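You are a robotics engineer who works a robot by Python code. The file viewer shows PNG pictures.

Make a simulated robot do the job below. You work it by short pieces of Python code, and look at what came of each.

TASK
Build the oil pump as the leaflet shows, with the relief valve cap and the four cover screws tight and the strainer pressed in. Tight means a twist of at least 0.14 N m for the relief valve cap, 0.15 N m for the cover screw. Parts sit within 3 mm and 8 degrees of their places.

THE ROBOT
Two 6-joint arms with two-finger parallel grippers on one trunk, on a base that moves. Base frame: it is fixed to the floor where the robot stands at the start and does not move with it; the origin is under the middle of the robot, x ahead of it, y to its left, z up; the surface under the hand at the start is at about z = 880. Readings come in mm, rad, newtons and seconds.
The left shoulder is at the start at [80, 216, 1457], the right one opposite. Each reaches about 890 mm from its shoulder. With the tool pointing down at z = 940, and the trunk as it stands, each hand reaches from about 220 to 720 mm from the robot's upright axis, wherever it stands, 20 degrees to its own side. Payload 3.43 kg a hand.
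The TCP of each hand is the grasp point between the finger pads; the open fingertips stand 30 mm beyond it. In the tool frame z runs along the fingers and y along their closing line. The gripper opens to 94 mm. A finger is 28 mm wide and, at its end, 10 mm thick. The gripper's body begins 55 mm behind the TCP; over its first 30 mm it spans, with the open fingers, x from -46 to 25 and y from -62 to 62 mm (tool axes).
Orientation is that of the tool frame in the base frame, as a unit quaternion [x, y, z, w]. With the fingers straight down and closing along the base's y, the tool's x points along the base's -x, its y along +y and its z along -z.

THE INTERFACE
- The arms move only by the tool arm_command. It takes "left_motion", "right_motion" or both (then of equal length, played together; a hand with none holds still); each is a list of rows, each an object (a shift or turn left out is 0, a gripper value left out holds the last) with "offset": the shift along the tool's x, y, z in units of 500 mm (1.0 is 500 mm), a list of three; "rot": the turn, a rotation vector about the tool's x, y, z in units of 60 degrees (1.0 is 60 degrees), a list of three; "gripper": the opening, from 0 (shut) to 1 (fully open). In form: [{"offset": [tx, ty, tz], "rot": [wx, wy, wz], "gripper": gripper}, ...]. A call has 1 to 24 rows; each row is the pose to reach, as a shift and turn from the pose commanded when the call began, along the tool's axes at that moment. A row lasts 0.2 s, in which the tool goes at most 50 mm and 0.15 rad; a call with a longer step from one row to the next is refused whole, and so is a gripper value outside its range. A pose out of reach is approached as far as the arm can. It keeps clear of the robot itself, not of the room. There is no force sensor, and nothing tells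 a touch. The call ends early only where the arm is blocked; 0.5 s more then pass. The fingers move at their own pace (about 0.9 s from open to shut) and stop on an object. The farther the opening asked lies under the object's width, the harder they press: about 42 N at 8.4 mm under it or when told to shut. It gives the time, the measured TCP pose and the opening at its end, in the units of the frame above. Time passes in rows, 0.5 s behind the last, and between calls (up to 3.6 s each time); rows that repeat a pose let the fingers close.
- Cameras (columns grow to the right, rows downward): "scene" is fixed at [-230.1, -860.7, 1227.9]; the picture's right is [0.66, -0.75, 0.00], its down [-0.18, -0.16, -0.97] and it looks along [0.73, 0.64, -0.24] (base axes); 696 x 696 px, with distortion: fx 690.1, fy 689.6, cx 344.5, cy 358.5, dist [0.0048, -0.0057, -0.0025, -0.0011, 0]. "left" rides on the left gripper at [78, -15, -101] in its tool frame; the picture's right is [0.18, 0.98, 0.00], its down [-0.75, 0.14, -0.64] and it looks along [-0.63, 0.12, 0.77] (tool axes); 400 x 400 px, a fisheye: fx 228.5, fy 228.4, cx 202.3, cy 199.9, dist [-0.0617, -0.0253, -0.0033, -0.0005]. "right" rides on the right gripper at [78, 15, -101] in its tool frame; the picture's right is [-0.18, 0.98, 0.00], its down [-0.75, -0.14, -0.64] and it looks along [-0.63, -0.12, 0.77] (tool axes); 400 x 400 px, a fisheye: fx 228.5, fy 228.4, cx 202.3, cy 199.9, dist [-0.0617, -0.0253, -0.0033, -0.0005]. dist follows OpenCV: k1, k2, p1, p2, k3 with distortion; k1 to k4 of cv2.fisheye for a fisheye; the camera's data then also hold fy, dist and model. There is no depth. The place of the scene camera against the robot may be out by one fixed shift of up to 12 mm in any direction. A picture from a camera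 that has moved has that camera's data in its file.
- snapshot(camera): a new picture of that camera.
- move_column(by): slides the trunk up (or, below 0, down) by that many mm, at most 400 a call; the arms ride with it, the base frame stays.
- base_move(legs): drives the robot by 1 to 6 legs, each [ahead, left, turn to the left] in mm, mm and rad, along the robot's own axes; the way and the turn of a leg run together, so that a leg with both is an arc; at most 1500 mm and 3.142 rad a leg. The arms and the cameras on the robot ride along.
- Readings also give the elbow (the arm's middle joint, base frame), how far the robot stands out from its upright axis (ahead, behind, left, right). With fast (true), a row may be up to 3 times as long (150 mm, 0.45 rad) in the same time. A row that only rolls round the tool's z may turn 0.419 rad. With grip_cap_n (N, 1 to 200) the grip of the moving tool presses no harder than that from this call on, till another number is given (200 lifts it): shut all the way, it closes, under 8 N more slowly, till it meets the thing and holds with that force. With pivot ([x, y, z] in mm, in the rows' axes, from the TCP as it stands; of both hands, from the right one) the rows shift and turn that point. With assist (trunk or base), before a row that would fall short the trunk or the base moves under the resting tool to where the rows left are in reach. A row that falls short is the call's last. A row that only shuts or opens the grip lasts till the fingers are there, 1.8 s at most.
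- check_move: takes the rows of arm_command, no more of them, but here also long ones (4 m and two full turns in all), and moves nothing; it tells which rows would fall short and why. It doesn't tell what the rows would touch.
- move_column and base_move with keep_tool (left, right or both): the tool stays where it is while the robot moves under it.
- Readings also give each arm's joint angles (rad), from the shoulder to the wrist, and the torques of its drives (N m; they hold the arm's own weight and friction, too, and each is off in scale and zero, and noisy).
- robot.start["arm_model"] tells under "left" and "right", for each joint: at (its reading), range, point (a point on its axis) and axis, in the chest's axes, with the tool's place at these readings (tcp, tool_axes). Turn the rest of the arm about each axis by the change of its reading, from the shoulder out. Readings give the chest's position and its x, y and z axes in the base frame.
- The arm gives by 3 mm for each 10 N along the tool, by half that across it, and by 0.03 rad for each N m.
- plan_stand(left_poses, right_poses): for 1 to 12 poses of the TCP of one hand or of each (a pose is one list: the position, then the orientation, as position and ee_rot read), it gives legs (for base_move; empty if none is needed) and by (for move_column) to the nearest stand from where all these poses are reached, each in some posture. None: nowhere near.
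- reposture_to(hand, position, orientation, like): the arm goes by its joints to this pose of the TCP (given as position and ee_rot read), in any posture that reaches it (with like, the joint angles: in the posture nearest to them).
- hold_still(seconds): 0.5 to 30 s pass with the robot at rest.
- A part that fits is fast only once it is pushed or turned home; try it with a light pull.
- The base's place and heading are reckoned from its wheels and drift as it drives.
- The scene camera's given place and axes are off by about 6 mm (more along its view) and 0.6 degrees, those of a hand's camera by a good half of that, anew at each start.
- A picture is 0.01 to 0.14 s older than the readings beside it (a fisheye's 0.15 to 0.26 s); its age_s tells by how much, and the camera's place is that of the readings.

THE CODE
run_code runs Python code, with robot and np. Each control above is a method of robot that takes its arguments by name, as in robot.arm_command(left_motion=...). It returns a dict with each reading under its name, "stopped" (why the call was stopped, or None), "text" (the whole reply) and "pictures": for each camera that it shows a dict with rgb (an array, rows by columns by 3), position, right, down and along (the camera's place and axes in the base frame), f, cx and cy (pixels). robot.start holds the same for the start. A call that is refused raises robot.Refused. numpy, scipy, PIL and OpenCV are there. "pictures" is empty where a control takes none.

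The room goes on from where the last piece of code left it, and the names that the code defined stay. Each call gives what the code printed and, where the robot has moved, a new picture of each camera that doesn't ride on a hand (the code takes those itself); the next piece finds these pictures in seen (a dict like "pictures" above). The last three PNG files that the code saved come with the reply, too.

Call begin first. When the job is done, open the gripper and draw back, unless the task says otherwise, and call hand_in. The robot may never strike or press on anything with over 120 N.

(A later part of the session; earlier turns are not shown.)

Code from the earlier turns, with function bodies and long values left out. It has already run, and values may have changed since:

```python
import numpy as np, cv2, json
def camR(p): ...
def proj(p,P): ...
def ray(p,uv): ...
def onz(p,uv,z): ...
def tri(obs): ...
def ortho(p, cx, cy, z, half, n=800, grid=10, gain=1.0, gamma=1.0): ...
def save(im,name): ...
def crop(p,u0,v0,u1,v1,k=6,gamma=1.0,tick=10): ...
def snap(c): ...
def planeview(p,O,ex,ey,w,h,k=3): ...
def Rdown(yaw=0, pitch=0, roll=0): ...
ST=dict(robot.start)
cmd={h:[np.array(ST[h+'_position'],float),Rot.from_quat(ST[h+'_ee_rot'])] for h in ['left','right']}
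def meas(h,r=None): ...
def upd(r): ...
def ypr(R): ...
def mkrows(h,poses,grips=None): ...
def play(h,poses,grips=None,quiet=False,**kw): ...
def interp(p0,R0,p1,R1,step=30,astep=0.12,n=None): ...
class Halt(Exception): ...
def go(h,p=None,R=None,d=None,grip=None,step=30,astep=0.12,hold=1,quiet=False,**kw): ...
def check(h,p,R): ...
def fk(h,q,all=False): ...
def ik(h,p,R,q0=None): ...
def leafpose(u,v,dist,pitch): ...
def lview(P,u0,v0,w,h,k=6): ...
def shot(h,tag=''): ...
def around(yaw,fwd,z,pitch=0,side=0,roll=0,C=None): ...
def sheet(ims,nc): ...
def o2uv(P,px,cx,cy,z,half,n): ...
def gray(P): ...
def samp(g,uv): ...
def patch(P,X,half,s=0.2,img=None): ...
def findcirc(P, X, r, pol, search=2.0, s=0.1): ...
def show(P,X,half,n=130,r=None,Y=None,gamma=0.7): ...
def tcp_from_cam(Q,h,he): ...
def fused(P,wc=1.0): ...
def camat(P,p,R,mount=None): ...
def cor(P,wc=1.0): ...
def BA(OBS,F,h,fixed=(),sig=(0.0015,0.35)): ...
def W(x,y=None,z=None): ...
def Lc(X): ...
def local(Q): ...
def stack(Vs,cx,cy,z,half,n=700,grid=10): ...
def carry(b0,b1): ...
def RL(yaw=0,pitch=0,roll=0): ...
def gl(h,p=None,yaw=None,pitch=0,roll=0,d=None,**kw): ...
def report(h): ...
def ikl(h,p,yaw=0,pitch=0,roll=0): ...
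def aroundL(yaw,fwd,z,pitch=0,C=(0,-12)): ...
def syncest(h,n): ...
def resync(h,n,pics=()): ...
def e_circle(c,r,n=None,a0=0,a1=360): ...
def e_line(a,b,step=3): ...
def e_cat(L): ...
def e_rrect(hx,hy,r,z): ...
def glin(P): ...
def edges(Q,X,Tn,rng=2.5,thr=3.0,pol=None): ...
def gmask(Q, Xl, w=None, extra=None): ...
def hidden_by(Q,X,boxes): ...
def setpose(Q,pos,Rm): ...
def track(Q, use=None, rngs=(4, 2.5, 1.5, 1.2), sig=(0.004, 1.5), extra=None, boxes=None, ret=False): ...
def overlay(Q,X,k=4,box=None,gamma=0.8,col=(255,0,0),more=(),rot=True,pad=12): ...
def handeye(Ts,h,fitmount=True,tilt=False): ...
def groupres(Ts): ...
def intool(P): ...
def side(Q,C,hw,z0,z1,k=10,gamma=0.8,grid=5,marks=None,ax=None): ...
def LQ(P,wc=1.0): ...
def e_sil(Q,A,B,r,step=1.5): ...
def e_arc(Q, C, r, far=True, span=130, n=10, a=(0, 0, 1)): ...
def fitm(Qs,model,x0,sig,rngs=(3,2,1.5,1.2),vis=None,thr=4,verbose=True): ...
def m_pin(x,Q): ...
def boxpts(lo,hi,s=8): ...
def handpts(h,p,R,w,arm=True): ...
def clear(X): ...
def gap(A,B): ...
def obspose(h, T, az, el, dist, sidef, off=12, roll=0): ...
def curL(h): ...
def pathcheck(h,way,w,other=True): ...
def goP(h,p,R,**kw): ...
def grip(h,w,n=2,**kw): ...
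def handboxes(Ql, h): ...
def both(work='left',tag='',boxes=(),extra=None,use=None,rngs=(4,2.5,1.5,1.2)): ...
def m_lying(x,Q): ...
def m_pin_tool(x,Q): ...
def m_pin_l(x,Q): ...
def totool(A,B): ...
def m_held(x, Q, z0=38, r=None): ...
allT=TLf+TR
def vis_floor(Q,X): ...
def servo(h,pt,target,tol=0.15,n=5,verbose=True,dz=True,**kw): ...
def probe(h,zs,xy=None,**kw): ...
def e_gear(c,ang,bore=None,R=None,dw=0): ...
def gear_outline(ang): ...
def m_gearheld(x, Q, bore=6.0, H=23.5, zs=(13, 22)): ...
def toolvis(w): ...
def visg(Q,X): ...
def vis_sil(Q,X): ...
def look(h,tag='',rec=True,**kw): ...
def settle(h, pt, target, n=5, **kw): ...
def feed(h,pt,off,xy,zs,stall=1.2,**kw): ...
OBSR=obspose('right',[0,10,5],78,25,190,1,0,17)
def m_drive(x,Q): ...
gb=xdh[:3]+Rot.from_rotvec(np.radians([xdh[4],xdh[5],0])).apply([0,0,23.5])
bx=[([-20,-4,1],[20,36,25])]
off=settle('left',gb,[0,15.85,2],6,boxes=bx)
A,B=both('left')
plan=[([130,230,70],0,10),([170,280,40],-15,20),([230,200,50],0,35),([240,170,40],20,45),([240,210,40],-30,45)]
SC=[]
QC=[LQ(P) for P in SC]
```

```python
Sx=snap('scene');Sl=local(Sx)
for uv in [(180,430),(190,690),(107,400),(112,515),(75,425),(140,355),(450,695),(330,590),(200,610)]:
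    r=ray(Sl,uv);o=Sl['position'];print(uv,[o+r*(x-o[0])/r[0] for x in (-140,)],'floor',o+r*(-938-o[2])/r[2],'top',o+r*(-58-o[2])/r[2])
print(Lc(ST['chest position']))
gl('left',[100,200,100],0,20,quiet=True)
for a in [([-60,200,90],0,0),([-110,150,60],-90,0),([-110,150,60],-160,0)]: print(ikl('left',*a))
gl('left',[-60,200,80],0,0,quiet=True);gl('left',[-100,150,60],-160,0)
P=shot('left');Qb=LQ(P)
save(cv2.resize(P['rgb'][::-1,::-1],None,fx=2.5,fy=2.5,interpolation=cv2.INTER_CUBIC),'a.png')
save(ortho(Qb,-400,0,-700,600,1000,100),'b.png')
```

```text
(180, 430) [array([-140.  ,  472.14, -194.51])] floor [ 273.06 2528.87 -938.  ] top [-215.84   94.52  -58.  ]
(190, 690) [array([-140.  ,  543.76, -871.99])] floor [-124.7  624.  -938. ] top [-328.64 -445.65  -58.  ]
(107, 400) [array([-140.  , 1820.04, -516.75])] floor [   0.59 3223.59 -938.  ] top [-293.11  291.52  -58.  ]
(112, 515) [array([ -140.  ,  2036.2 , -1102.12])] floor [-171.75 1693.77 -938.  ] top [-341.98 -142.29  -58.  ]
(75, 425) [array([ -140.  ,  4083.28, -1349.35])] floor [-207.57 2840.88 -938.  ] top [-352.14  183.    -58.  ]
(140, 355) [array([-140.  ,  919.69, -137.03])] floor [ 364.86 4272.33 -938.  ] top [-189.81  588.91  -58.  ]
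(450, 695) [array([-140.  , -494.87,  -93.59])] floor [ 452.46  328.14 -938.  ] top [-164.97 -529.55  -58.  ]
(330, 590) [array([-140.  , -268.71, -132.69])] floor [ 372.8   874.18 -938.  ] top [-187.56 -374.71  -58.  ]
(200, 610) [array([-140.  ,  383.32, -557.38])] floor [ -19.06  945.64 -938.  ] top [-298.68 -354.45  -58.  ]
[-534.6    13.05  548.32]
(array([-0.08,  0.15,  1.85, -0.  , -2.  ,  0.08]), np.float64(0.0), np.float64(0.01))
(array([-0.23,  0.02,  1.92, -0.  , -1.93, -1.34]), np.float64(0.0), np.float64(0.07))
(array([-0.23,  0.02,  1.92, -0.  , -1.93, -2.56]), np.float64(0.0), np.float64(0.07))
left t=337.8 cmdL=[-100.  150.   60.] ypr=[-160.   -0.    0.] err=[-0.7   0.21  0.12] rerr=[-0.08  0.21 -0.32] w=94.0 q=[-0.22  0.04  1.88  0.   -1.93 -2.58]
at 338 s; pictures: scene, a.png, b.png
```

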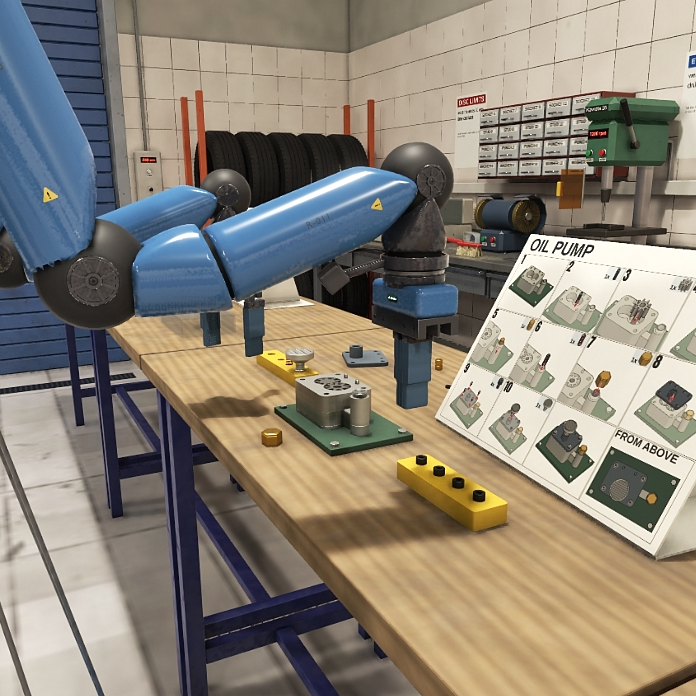

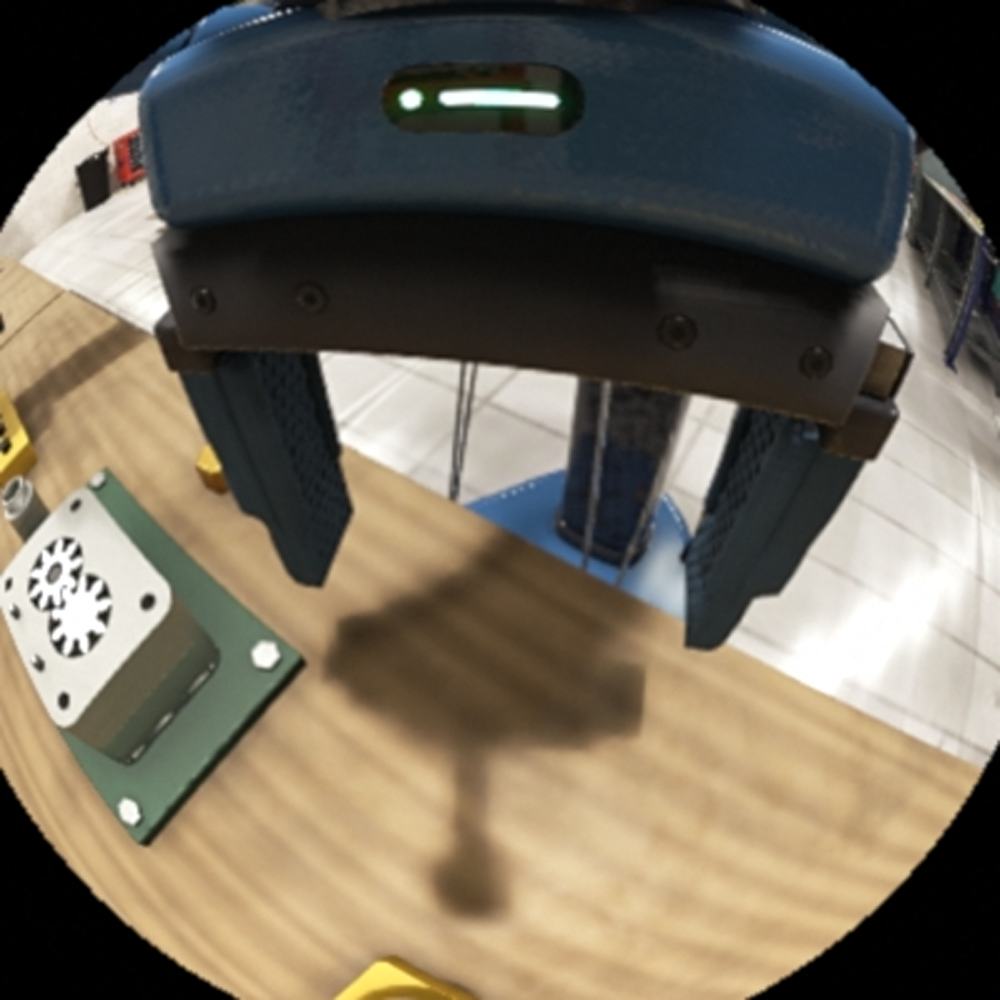

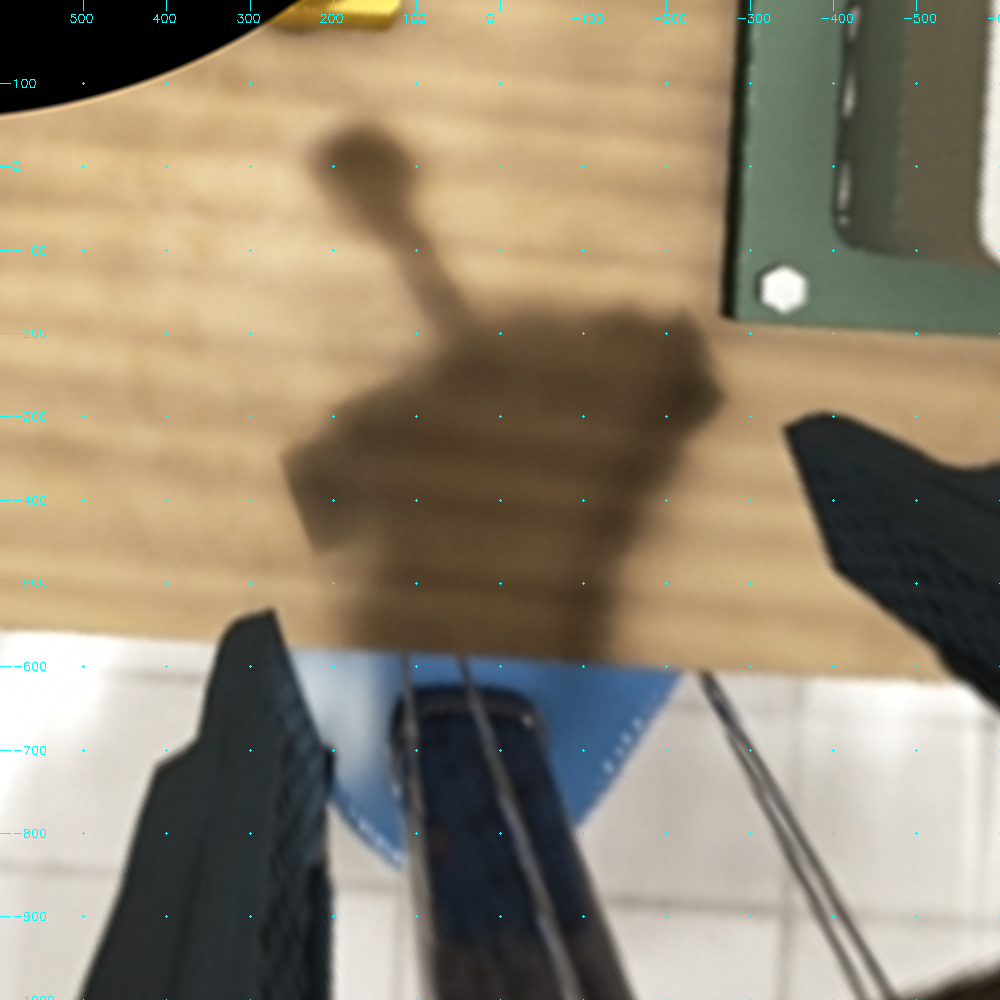

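```python
Qb1=Qb
print(ikl('left',[-100,150,70],-160,25),ikl('left',[-100,30,70],-180,20))
gl('left',[-110,60,60],-175,0);P=shot('left');Qb2=LQ(P)
save(cv2.resize(P['rgb'][::-1,::-1],None,fx=2.5,fy=2.5,interpolation=cv2.INTER_CUBIC),'a.png')
def pl(Q,a,b):
    n=np.cross(ray(Q,a),ray(Q,b));n/=np.linalg.norm(n);return n,n@Q['position']
f=lambda u,v:(399.5-u/2.5,399.5-v/2.5)
n1,d1=pl(Qb1,f(468,362),f(455,500));n2,d2=pl(Sl,(0,455),(78,696))
for z in (-600,-300,-58,200): print(np.linalg.solve([n1,n2,[0,0,1]],[d1,d2,z]))
for u,v in [(350,450),(690,615),(980,765)]: print(onz(Qb1,f(u,v),-58))
print(robot.plan_stand(left_poses=[[*W([303,169,-16]),*RL(0).as_quat()],[*W([303,169,30]),*RL(0).as_quat()]])['text'])
```

```text
(array([-0.12,  0.24,  1.6 ,  0.24, -2.22, -2.57]), np.float64(0.0), np.float64(-0.22)) (array([-0.44,  0.33,  1.5 ,  0.17, -2.14, -2.63]), np.float64(0.0), np.float64(-0.13))
left t=339.2 cmdL=[-110.   60.   60.] ypr=[-175.   -0.    0.] err=[-1.07  0.75 -0.88] rerr=[-0.25  0.06  0.28] w=94.0 q=[-0.46  0.1   1.82  0.   -1.92 -2.6 ] 
[-350.86  -85.21 -600.  ]
[-397.91  -73.84 -300.  ]
[-435.85  -64.67  -58.  ]
[-476.31  -54.89  200.  ]
[-175.69   10.97  -58.  ]
[-171.18  205.27  -58.  ]
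[-155.23  426.6   -58.  ]
legs: [[225.0, -75.0, 0.0], [0.0, 0.0, -0.262]]
by: -100.0
at 339 s; pictures: scene, a.png
```

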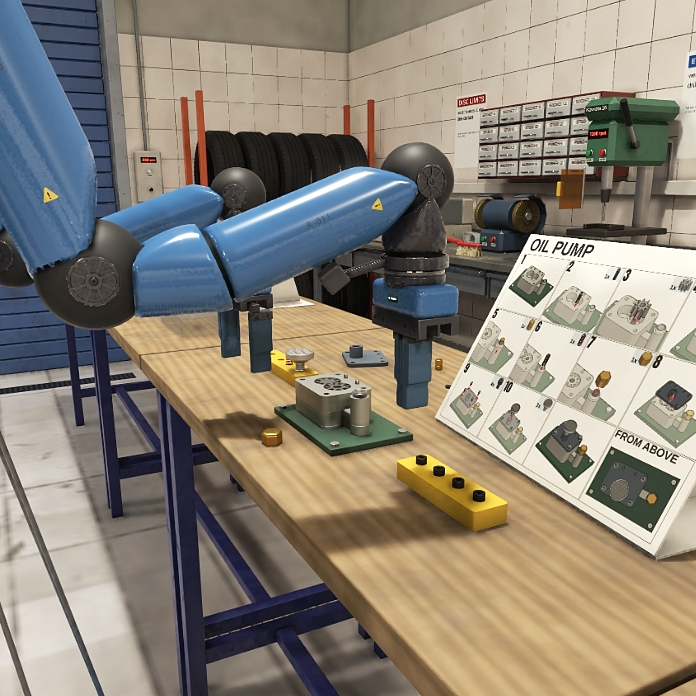

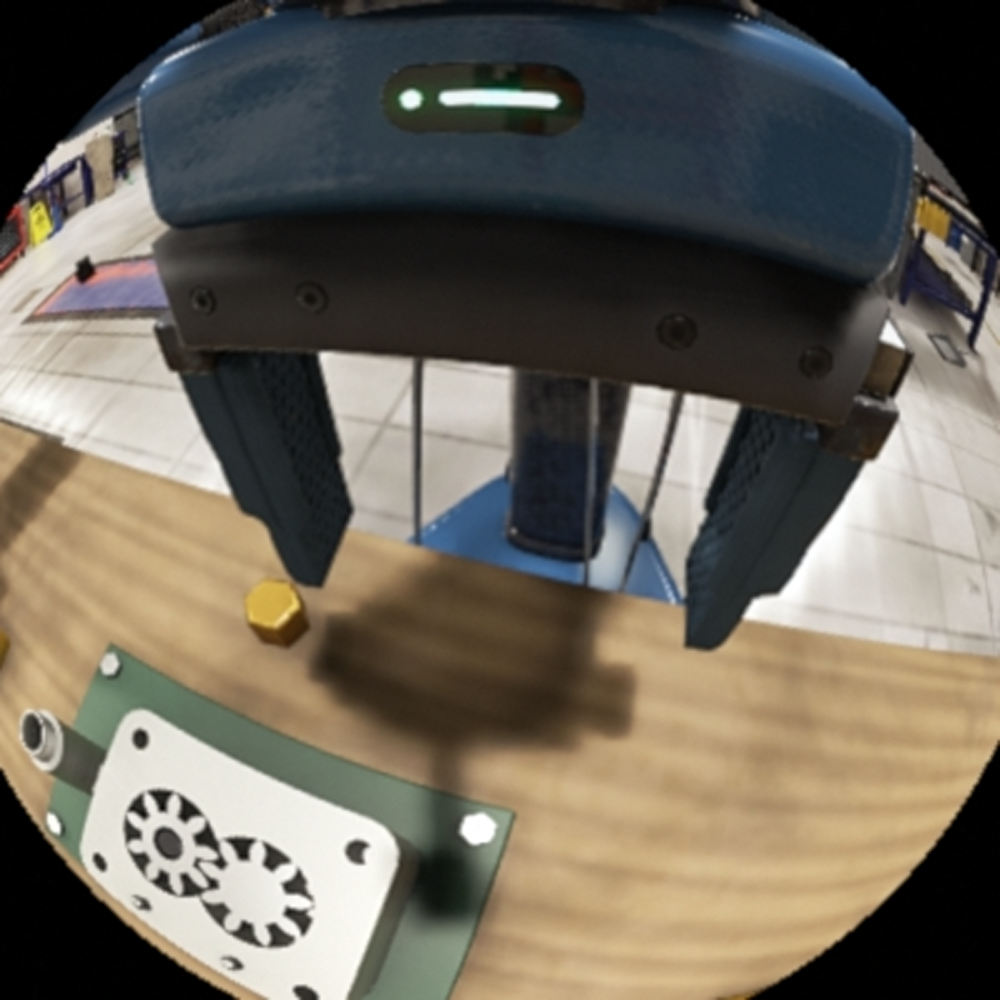

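```python
print(ikl('right',[-120,-270,200],0,45),ikl('left',[110,170,170],0,20))
gl('left',[-40,150,85],0,quiet=True);gl('left',[110,170,170],0,20,grip=60)
gl('right',[-120,-270,200],0,45)
print(Lc(ST['right_elbow']),Lc(ST['left_elbow']))
def column(by):
    r=robot.move_column(by=by);upd(r)
    for h in cmd: cmd[h][0]=cmd[h][0]+[0,0,by];report(h)
def drive(ahead,left=0,turn=0):
    r=robot.base_move(legs=[[ahead,left,turn]]);upd(r);print('base',r['robot x, y, heading'],r['stopped'])
    for h in cmd: cmd[h]=list(meas(h));report(h)
column(-100);drive(150)
print(Lc(ST['right_elbow']),Lc(ST['left_elbow']),Lc(ST['chest position']))
print(ikl('left',[303,169,-16]),ikl('left',[303,169,40]))
```

```text
(array([ 0.35, -0.33,  2.51,  0.24, -1.43, -0.28]), np.float64(0.0), np.float64(0.06)) (array([-0.12,  0.48,  1.58, -0.04, -1.72,  0.11]), np.float64(0.0), np.float64(0.29))
left t=345.8 cmdL=[110. 170. 170.] ypr=[ 0. 20. -0.] err=[-1.15  1.48 -0.18] rerr=[-0.25 -0.26  0.11] w=65.8 q=[-0.12  0.48  1.59 -0.04 -1.72  0.1 ] 
right t=348.7 cmdL=[-120. -270.  200.] ypr=[-0. 45.  0.] err=[-0.15 -0.76  1.62] rerr=[-0.04 -0.02 -0.12] w=0.0 q=[ 0.35 -0.33  2.51  0.24 -1.43 -0.28] 
[-529.85 -173.96  191.92] [-254.66  203.48  246.32]
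left t=350.5 cmdL=[110. 170.  70.] ypr=[ 0. 20. -0.] err=[-0.3   1.52  1.52] rerr=[-0.14 -0.13  0.01] w=60.5 q=[-0.12  0.48  1.59 -0.04 -1.72  0.1 ] 
right t=350.5 cmdL=[-120. -270.  100.] ypr=[-0. 45.  0.] err=[ 0.08 -0.77  0.72] rerr=[-0.04 -0.02 -0.12] w=0.0 q=[ 0.35 -0.33  2.51  0.24 -1.43 -0.28] 
base [135.9, -59.8, -0.398] None
left t=352.6 cmdL=[259.23 170.9   71.62] ypr=[ 0.19 19.91 -0.22] err=[0. 0. 0.] rerr=[0. 0. 0.] w=60.5 q=[-0.12  0.48  1.58 -0.04 -1.72  0.1 ] 
right t=352.6 cmdL=[  30.82 -269.9   101.12] ypr=[ 0.2  45.14 -0.14] err=[0. 0. 0.] rerr=[0. 0. 0.] w=0.0 q=[ 0.35 -0.33  2.51  0.24 -1.43 -0.28] 
[-374.51 -173.42   95.62] [-102.24  206.05  142.92] [-384.14   12.29  448.12]
(array([-0.1 ,  0.84,  0.71,  0.  , -1.55,  0.1 ]), np.float64(0.0), np.float64(0.46)) (array([-0.1 ,  0.82,  0.91,  0.  , -1.73,  0.1 ]), np.float64(0.0), np.float64(0.27))
at 353 s; pictures: scene
```

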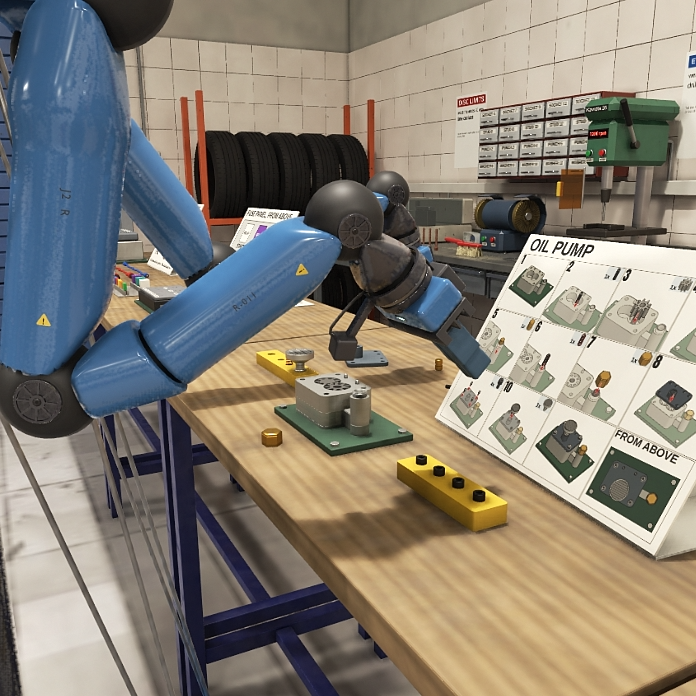

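```python
SP=[]
for a in [([315,169,5],0,40),([305,169,12],0,0),([303,172,12],60,0),([303,166,12],-60,0),([310,169,10],-30,25)]:
    print(clear(handpts('left',np.array(a[0],float),Rdown(*a[1:]),60)))
    gl('left',*a,hold=2);SP.append(shot('left','plunger'))
resync('left',5,SP)
QP=[LQ(P) for P in SP]
save(sheet([side(q,(303,169),14,-68,-24,11) for q in QP],5),'a.png')
```

```text
{'table': 29}
left t=354.0 cmdL=[315. 169.   5.] ypr=[-0. 40.  0.] err=[ 0.47 -1.6  -1.78] rerr=[-0.18 -0.16 -0.04] w=60.5 q=[-0.13  0.39  1.4  -0.09 -1.09  0.14] 
{'table': 38}
left t=355.7 cmdL=[305. 169.  12.] ypr=[ 0. -0.  0.] err=[ 0.72  0.89 -1.58] rerr=[-0.   -0.   -0.18] w=60.5 q=[-0.1   0.83  0.8   0.   -1.63  0.1 ] 
{'table': 38}
left t=357.7 cmdL=[303. 172.  12.] ypr=[60. -0.  0.] err=[ 2.75 -0.9  -1.58] rerr=[-0.08  0.09 -0.16] w=60.5 q=[-0.1   0.82  0.82  0.   -1.64  1.14] 
{'table': 38}
left t=361.2 cmdL=[303. 166.  12.] ypr=[-60.  -0.   0.] err=[2.58 0.9  0.12] rerr=[ 0.04  0.11 -0.19] w=60.5 q=[-0.11  0.83  0.81  0.   -1.64 -0.95] 
{'table': 32}
left t=362.7 cmdL=[310. 169.  10.] ypr=[-30.  25.   0.] err=[ 1.29  0.32 -0.68] rerr=[-0.2  -0.01  0.15] w=60.5 q=[-0.03  0.55  1.24  0.21 -1.41 -0.48] 
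resync left 5 [-0.08  0.04 -0.09] [ 1.41 -0.69 -1.1 ] sd [1.   0.93 0.72]
at 363 s; pictures: scene, a.png
```

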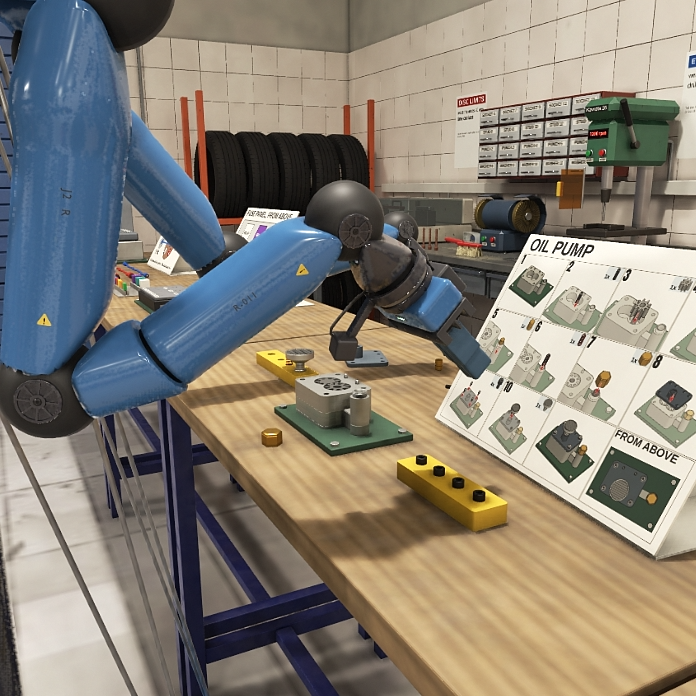

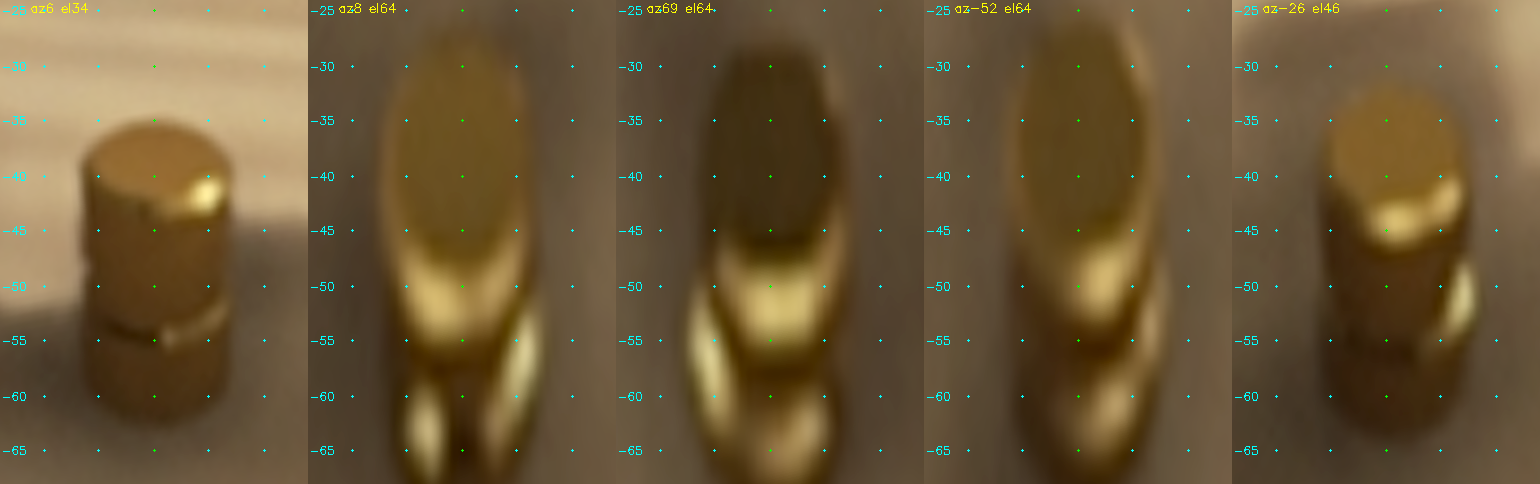

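```python
gl('left',[302.7,168.8,10],0,grip=30,hold=2,quiet=True);gl('left',[302.7,168.8,-18.5],step=7,hold=2)
P0=shot('left','pl pre')
def m_cyl_tool(x,Q,L=14): return e_cat([e_sil(Q,[x[0],x[1],x[2]+2],[x[0],x[1],x[2]+L],x[3]),e_arc(Q,[x[0],x[1],x[2]+0.5],x[3]-0.5,True)])
xt=fitm([intool(P0)],m_cyl_tool,[0,0,19.7,6.9],[2,2,0.3,0.3],rngs=(3,2,1.5),thr=2)
save(overlay(intool(P0),m_cyl_tool(xt,intool(P0))[0],10,(165,115,240,195),0.6),'a.png')
```

```text
left t=366.8 cmdL=[302.7 168.8 -18.5] ypr=[ 0. -0.  0.] err=[ 0.75  0.56 -0.08] rerr=[ 0.07  0.25 -0.07] w=30.2 q=[-0.1   0.83  0.71  0.   -1.54  0.1 ] 
fit [-1.68 -1.03 19.7   6.38] sd [0.34 0.11 0.3  0.1 ] n [24] res 0.23
at 367 s; pictures: scene, a.png
```

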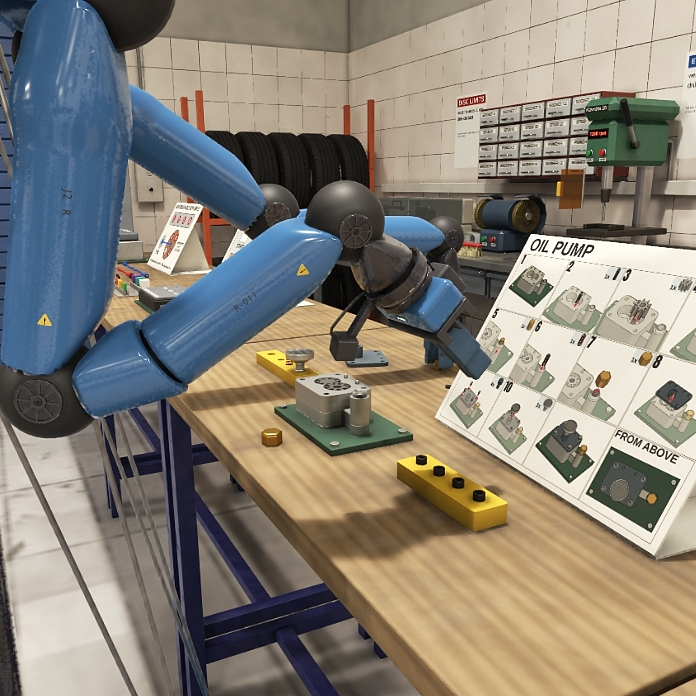

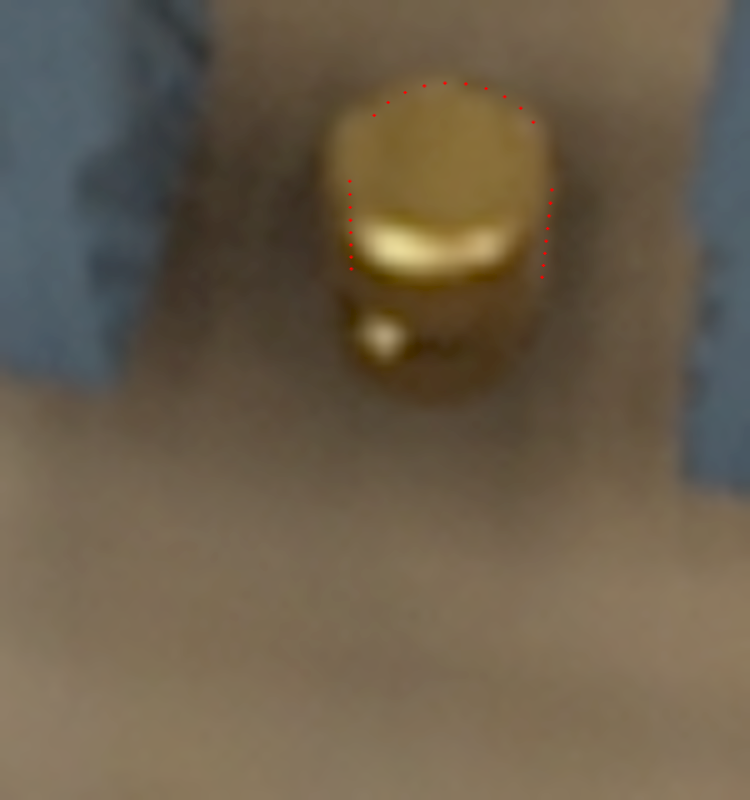

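```python
gl('left',d=[0.5,-0.4,-0.5],hold=2,quiet=True)
grip('left',0,4,grip_cap_n=15)
gl('left',d=[0,0,6],step=3,hold=2);T=[shot('left')]
upd(robot.hold_still(seconds=3));report('left');T.append(shot('left'))
assert ST['left_width']>12
gl('left',[270,150,-8],step=8,hold=2);T.append(shot('left'))
drive(-150);T.append(shot('left'))
save(sheet([crop(P,165,105,240,200,5,0.55,0)[::-1,::-1] for P in T],4),'a.png')
```

```text
left t=369.8 cmdL=[303.2 168.4 -19. ] ypr=[ 0. -0.  0.] err=[ 1.24  0.94 -0.78] rerr=[-0.   -0.   -0.07] w=13.0 q=[-0.1   0.83  0.7   0.   -1.54  0.1 ] 
left t=370.7 cmdL=[303.2 168.4 -13. ] ypr=[ 0. -0.  0.] err=[-0.68  0.34 -0.38] rerr=[-0.   -0.   -0.07] w=13.0 q=[-0.1   0.83  0.73  0.   -1.56  0.1 ] 
left t=373.7 cmdL=[303.2 168.4 -13. ] ypr=[ 0. -0.  0.] err=[-0.68  0.34 -0.28] rerr=[-0.   -0.   -0.07] w=13.0 q=[-0.1   0.83  0.73  0.   -1.56  0.1 ] 
left t=375.2 cmdL=[270. 150.  -8.] ypr=[ 0. -0.  0.] err=[ 0.77  0.38 -0.88] rerr=[-0.   -0.   -0.07] w=13.0 q=[-0.14  0.69  1.01  0.   -1.7   0.13] 
base [3.9, 3.4, -0.399] None
left t=377.1 cmdL=[118.96 151.77  -8.18] ypr=[-0.07  0.14 -0.09] err=[0. 0. 0.] rerr=[0. 0. 0.] w=13.0 q=[-0.14  0.69  1.01  0.   -1.7   0.13] 
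right t=377.1 cmdL=[-119.84 -270.2   100.02] ypr=[ 0.2  45.14 -0.14] err=[0. 0. 0.] rerr=[0. 0. 0.] w=0.0 q=[ 0.35 -0.33  2.51  0.24 -1.43 -0.28]
at 377 s; pictures: scene, a.png
```

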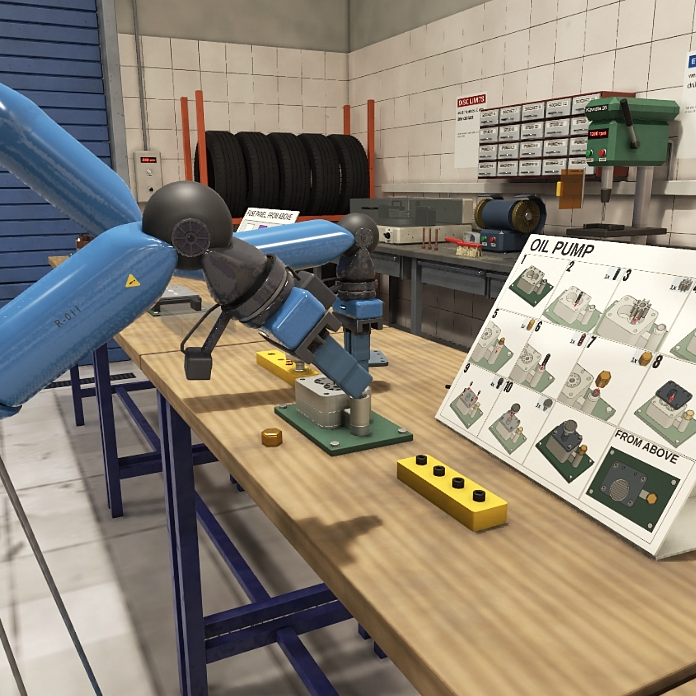

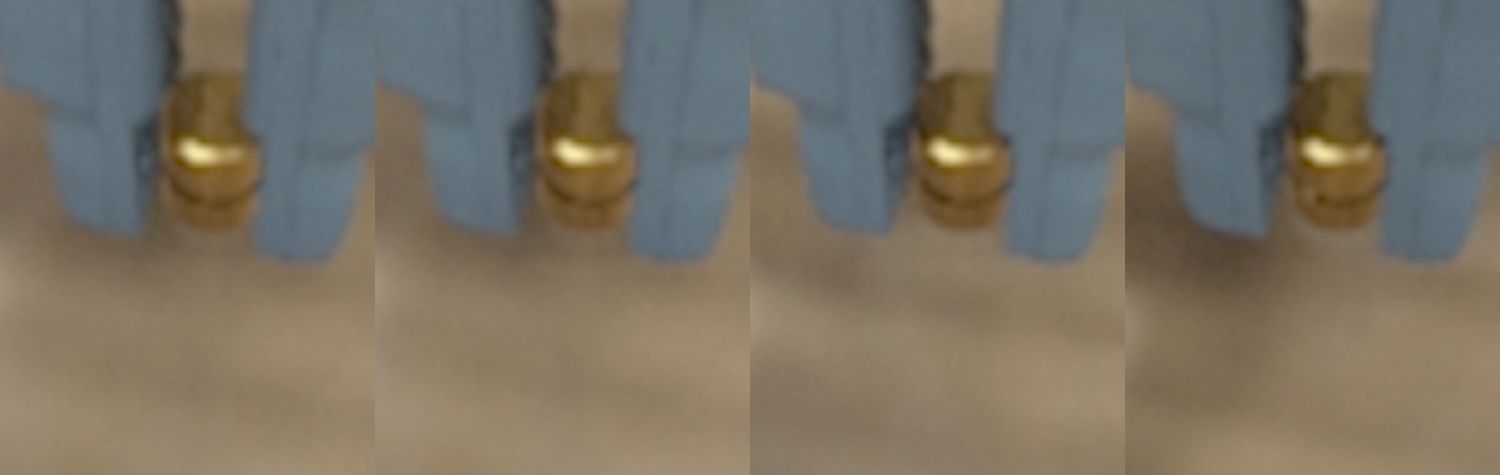

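```python
column(100)
gl('left',[60,60,80],0,step=12,quiet=True);gl('left',[10,-20,80],0,step=12,hold=2)
TT=[]
for p in ([10,-20,80],[15,-15,76],[5,-30,76],[0,-40,76]):
    gl('left',p,0,step=12,hold=2,quiet=True);TT.append(shot('left','reloc'))
resync('left',6,TT)
USE=['outline','pockets','holes','tower','bolts']
T2=[track(LQ(P),rngs=(7,5,4,2.5,1.5,1.2),sig=(0.01,4)) for P in TT];print([(t['fit'],t['tp']-Lc(t['cp'])) for t in T2])
OBST=obspose('right',[0,-84,18],80,22,165,1,0,17);B_=handpts('right',*OBST,0);print(OBST[0],clear(B_),gap(handpts('left',np.array([0,-84,43]),Rdown(0),30),B_))
way=[([20,-230,130],OBST[1]),(OBST[0]+[0,-20,40],OBST[1]),OBST];pathcheck('right',way,0)
```

```text
left t=378.9 cmdL=[118.96 151.77  91.82] ypr=[-0.07  0.14 -0.09] err=[ 1.09 -0.52 -0.6 ] rerr=[ 0.09  0.14 -0.  ] w=13.0 q=[-0.14  0.69  1.01  0.   -1.7   0.13] 
right t=378.9 cmdL=[-119.84 -270.2   200.02] ypr=[ 0.2  45.14 -0.14] err=[ 2.76  1.17 -0.  ] rerr=[-0.02  0.1  -0.01] w=0.0 q=[ 0.34 -0.33  2.51  0.24 -1.43 -0.28] 
left t=383.3 cmdL=[ 10. -20.  80.] ypr=[ 0. -0.  0.] err=[ 1.95 -1.74 -0.88] rerr=[-0.   -0.   -0.07] w=13.0 q=[-0.5   0.51  1.28  0.   -1.79  0.49] 
resync left 6 [-0.07 -0.04 -0.07] [ 1.32 -2.12 -0.15] sd [0.53 0.58 0.78]
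[((270, 0.25), array([-0.99,  0.65, -0.41])), ((278, 0.25), array([-1.5 ,  0.25, -0.27])), ((252, 0.22), array([-1.03,  0.75,  0.47])), ((254, 0.27), array([-1.01,  1.47, -0.47]))]
[  69.18 -149.35   45.5 ] {'rackS': 37, 'leaflet': 43} 27.1
path right joint margin 0.15 gap to other 62.5 {'rackS': 37, 'leaflet': 43} q end [ 0.27  0.53  0.    0.74  1.18 -1.54 -0.62]
at 386 s; pictures: scene
```

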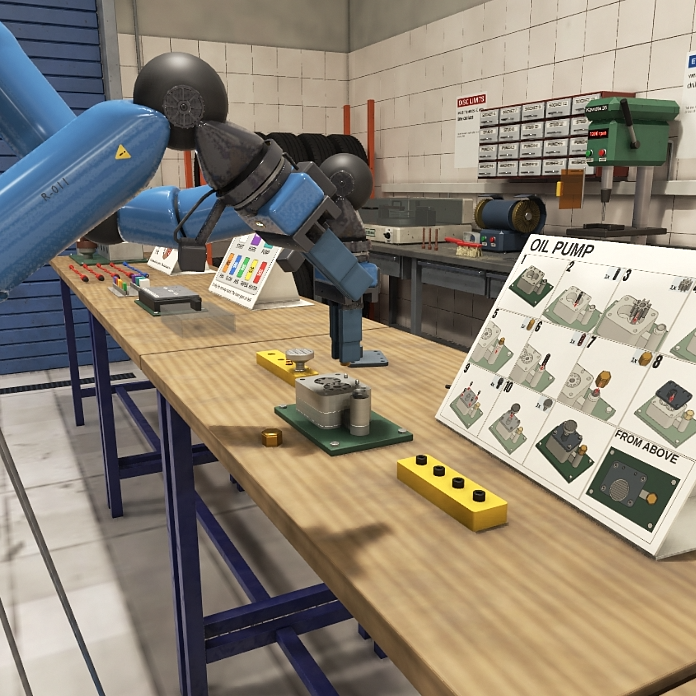

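```python
m,po,pr,r=handeye(T2,'left',fitmount=False);PO,PR=po,pr
tw=fitm(allT,lambda x,Q:e_circle(x[:3],x[3],24),[0,-84,12,7.5],[1,1,2,1],vis=gmask,thr=3,rngs=(1.5,1.2,1))
for p,R in way: goP('right',p,R,grip=0,step=20)
resync('right',3)
gl('left',[0,-84,76],0,step=10,hold=2,quiet=True);gl('left',[0,-84,60],0,step=8,hold=2)
bx=[([-8,-92,18],[8,-76,42])]
A,B=both('left','plunger',boxes=bx,rngs=(6,4,2.5,1.5,1.2))
save(sheet([cv2.resize(overlay(t,t['obs'][0],5,None),(800,640)) for t in (A,B)],2),'a.png')
save(sheet([side(t,(0,-84),22,-10,50,16) for t in (A,B)],2),'b.png')
```

```text
left mount [ 78.28 -11.45 -96.65] [ 0.03  0.21 -0.02] sd [0. 0. 0.] pump [ 487.19 -221.68  937.81] [-22.94   0.     0.  ] res sd [0.32 0.62 0.5 ] [0.04 0.04 0.04]
fit [ -0.01 -83.97  11.97   7.65] sd [0.02 0.02 0.03 0.01] n [24, 3, 24, 24, 23, 24, 24, 24, 23, 3, 23, 21, 0, 24, 21, 24, 24, 24, 22, 20, 0, 24, 24, 24, 24, 24, 24, 10, 19, 24, 22, 23, 13, 17] res 0.2
right t=388.8 cmdL=[  20. -230.  130.] ypr=[-3.47 15.73 67.1 ] err=[2.52 1.05 0.79] rerr=[ 0.26  0.12 -0.06] w=0.0 q=[ 0.46  0.39  1.23  1.19 -1.85 -0.35] 
right t=390.5 cmdL=[  69.18 -169.35   85.5 ] ypr=[-3.47 15.73 67.1 ] err=[2.48 0.28 0.19] rerr=[ 0.08  0.14 -0.2 ] w=0.0 q=[ 0.31  0.5   0.91  1.17 -1.63 -0.49] 
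right t=391.6 cmdL=[  69.18 -149.35   45.5 ] ypr=[-3.47 15.73 67.1 ] err=[ 2.54  1.7  -0.41] rerr=[ 0.08  0.14 -0.2 ] w=0.0 q=[ 0.27  0.54  0.71  1.18 -1.54 -0.62] 
resync right 3 [ 0.18  0.07 -0.15] [2.72 0.   0.23] sd [0.25 0.48 0.52]
left t=394.1 cmdL=[ -0. -84.  60.] ypr=[ 0. -0.  0.] err=[ 0.65  0.64 -0.31] rerr=[-0.   -0.   -0.13] w=13.0 q=[-0.61  0.59  1.09  0.   -1.68  0.6 ] 
work tcp [  0.44 -83.78  60.25] [-0.11 -0.12 -0.22] (260, 0.25) vs cmd [0.44 0.22 0.25] | obs [-0.57 -2.47  1.09] (161, 0.24)
at 394 s; pictures: scene, a.png, b.png
```

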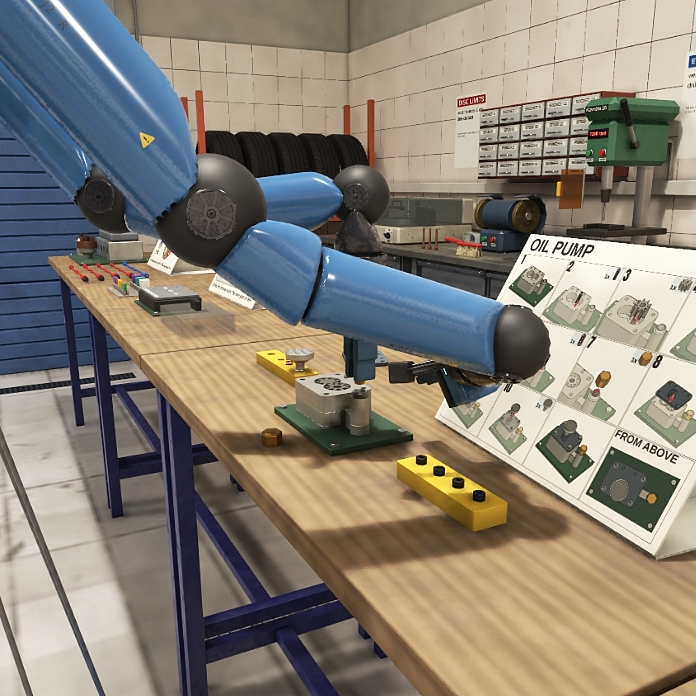

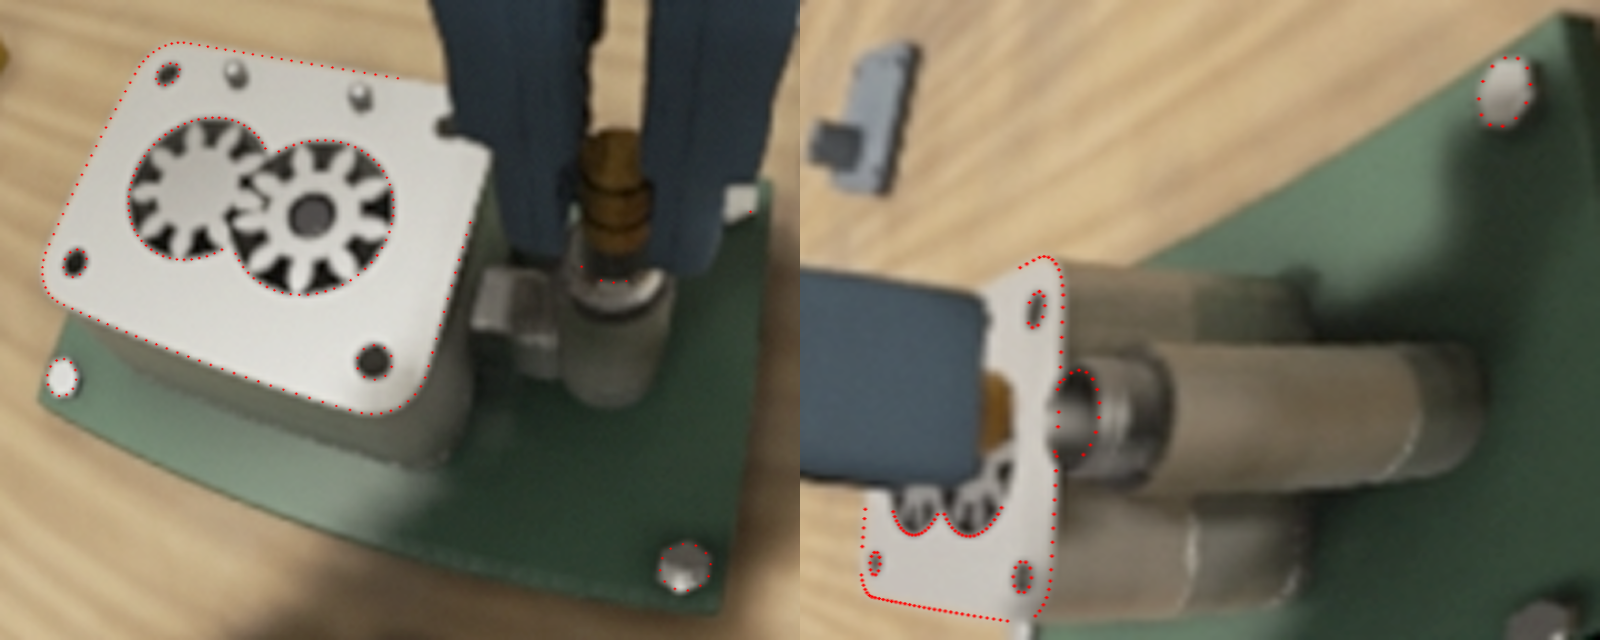

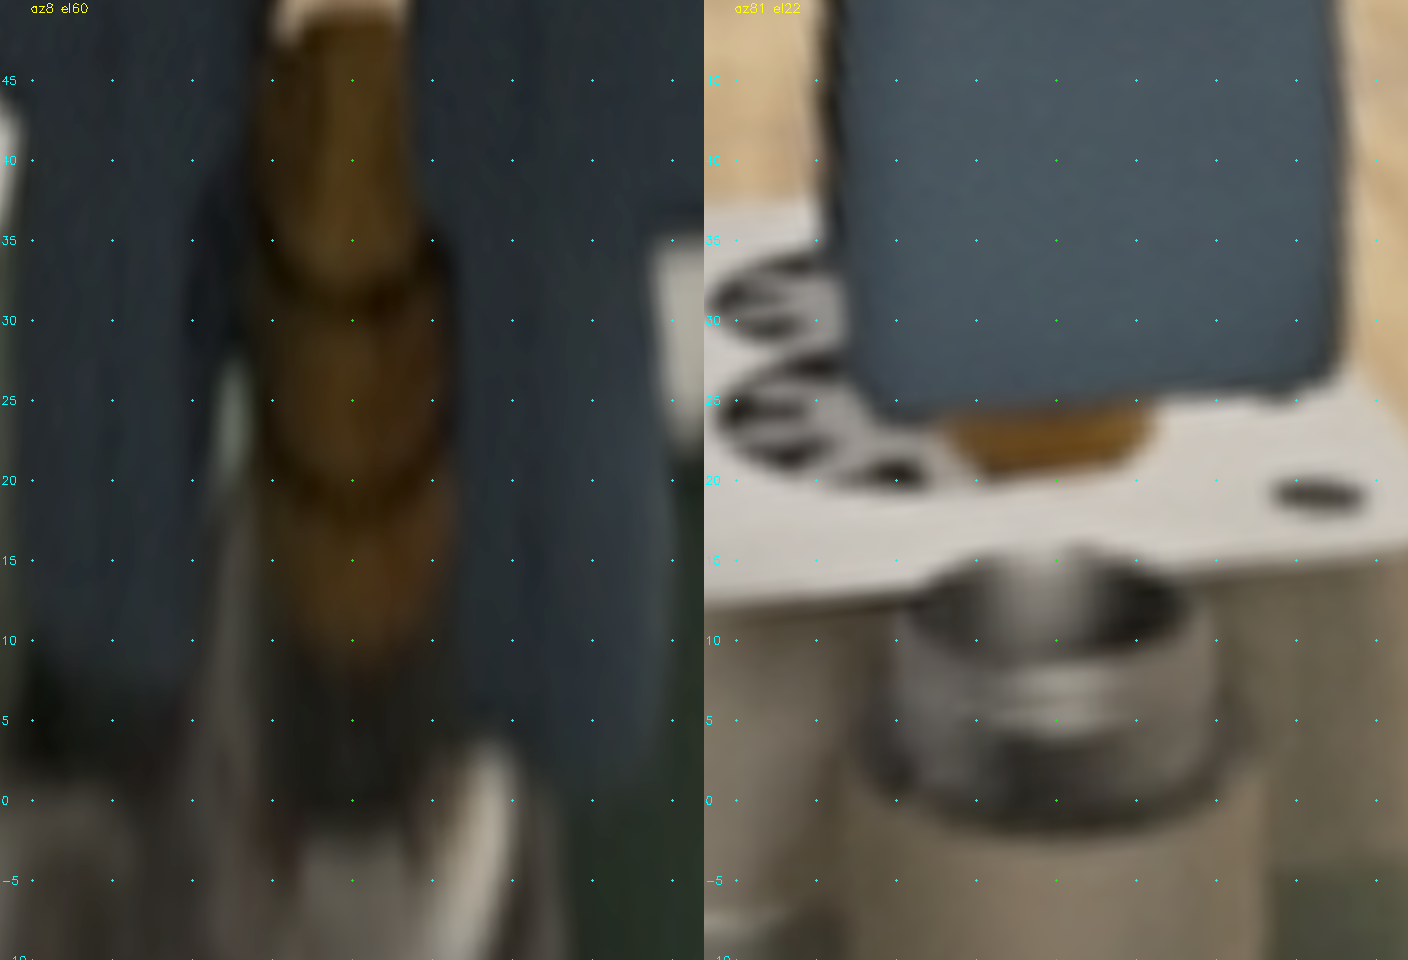

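```python
pt=np.array([0.6,-0.25,37.8]);bx=[([-8,-92,12],[8,-76,36])];U2=['outline','pockets','holes','bolts']
gl('left',d=[0,0,-6],step=4,quiet=True)
off=settle('left',pt,[0,-84,14.5],5,boxes=bx,use=U2)
B0=look('right',boxes=handboxes(None,'left')+bx,use=U2)
ok,A=feed('left',pt,off,[0,-84],[12.5,11.3,10,8.5,7,5.8],boxes=bx,use=U2)
B=look('right',boxes=handboxes(None,'left')+bx,use=U2)
save(sheet([side(t,(0,-84),20,-10,40,14) for t in (B0,A,B)],3),'b.png')
```

```text
at [ -0.54 -84.06  18.46] [-0.08 -0.21 -0.21] (255, 0.26)
 at [ -0.12 -84.22  12.62] [-0.13 -0.09 -0.25] (255, 0.26)
 at [  0.19 -84.39  13.45] [-0.11 -0.11 -0.29] (255, 0.24)
 at [  0.13 -84.32  13.73] [-0.09 -0.08 -0.24] (255, 0.26)
 at [ -0.35 -83.98  13.78] [-0.08 -0.08 -0.21] (255, 0.26)
 offset [ -0.57  -0.38 -37.32] sd [0.17 0.2  0.92]
 aim 12.5 at [  0.35 -83.27  12.41] [-0.11 -0.07 -0.2 ] (255, 0.25) 13.0 [20.65  5.91 -0.05 -0.13]
 aim 11.3 at [ -0.42 -83.34  10.97] [-0.11 -0.05 -0.22] (254, 0.26) 13.0 [19.54  5.59 -0.04 -0.04]
 aim 10.0 at [ -0.25 -83.52   9.48] [-0.12 -0.05 -0.17] (254, 0.25) 13.0 [19.7   5.89 -0.04 -0.1 ]
 aim 8.5 at [ -0.1  -83.52   7.97] [-0.14 -0.1  -0.21] (253, 0.25) 13.0 [20.37  5.78 -0.18 -0.15]
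 aim 7.0 at [  0.32 -83.77   6.64] [-0.12 -0.11 -0.19] (254, 0.24) 13.0 [20.02  5.73 -0.09 -0.03]
 aim 5.8 at [ -0.22 -83.52   5.25] [-0.13 -0.08 -0.17] (254, 0.25) 13.0 [20.42  5.05 -0.12 -0.11]
at 403 s; pictures: scene, b.png
```

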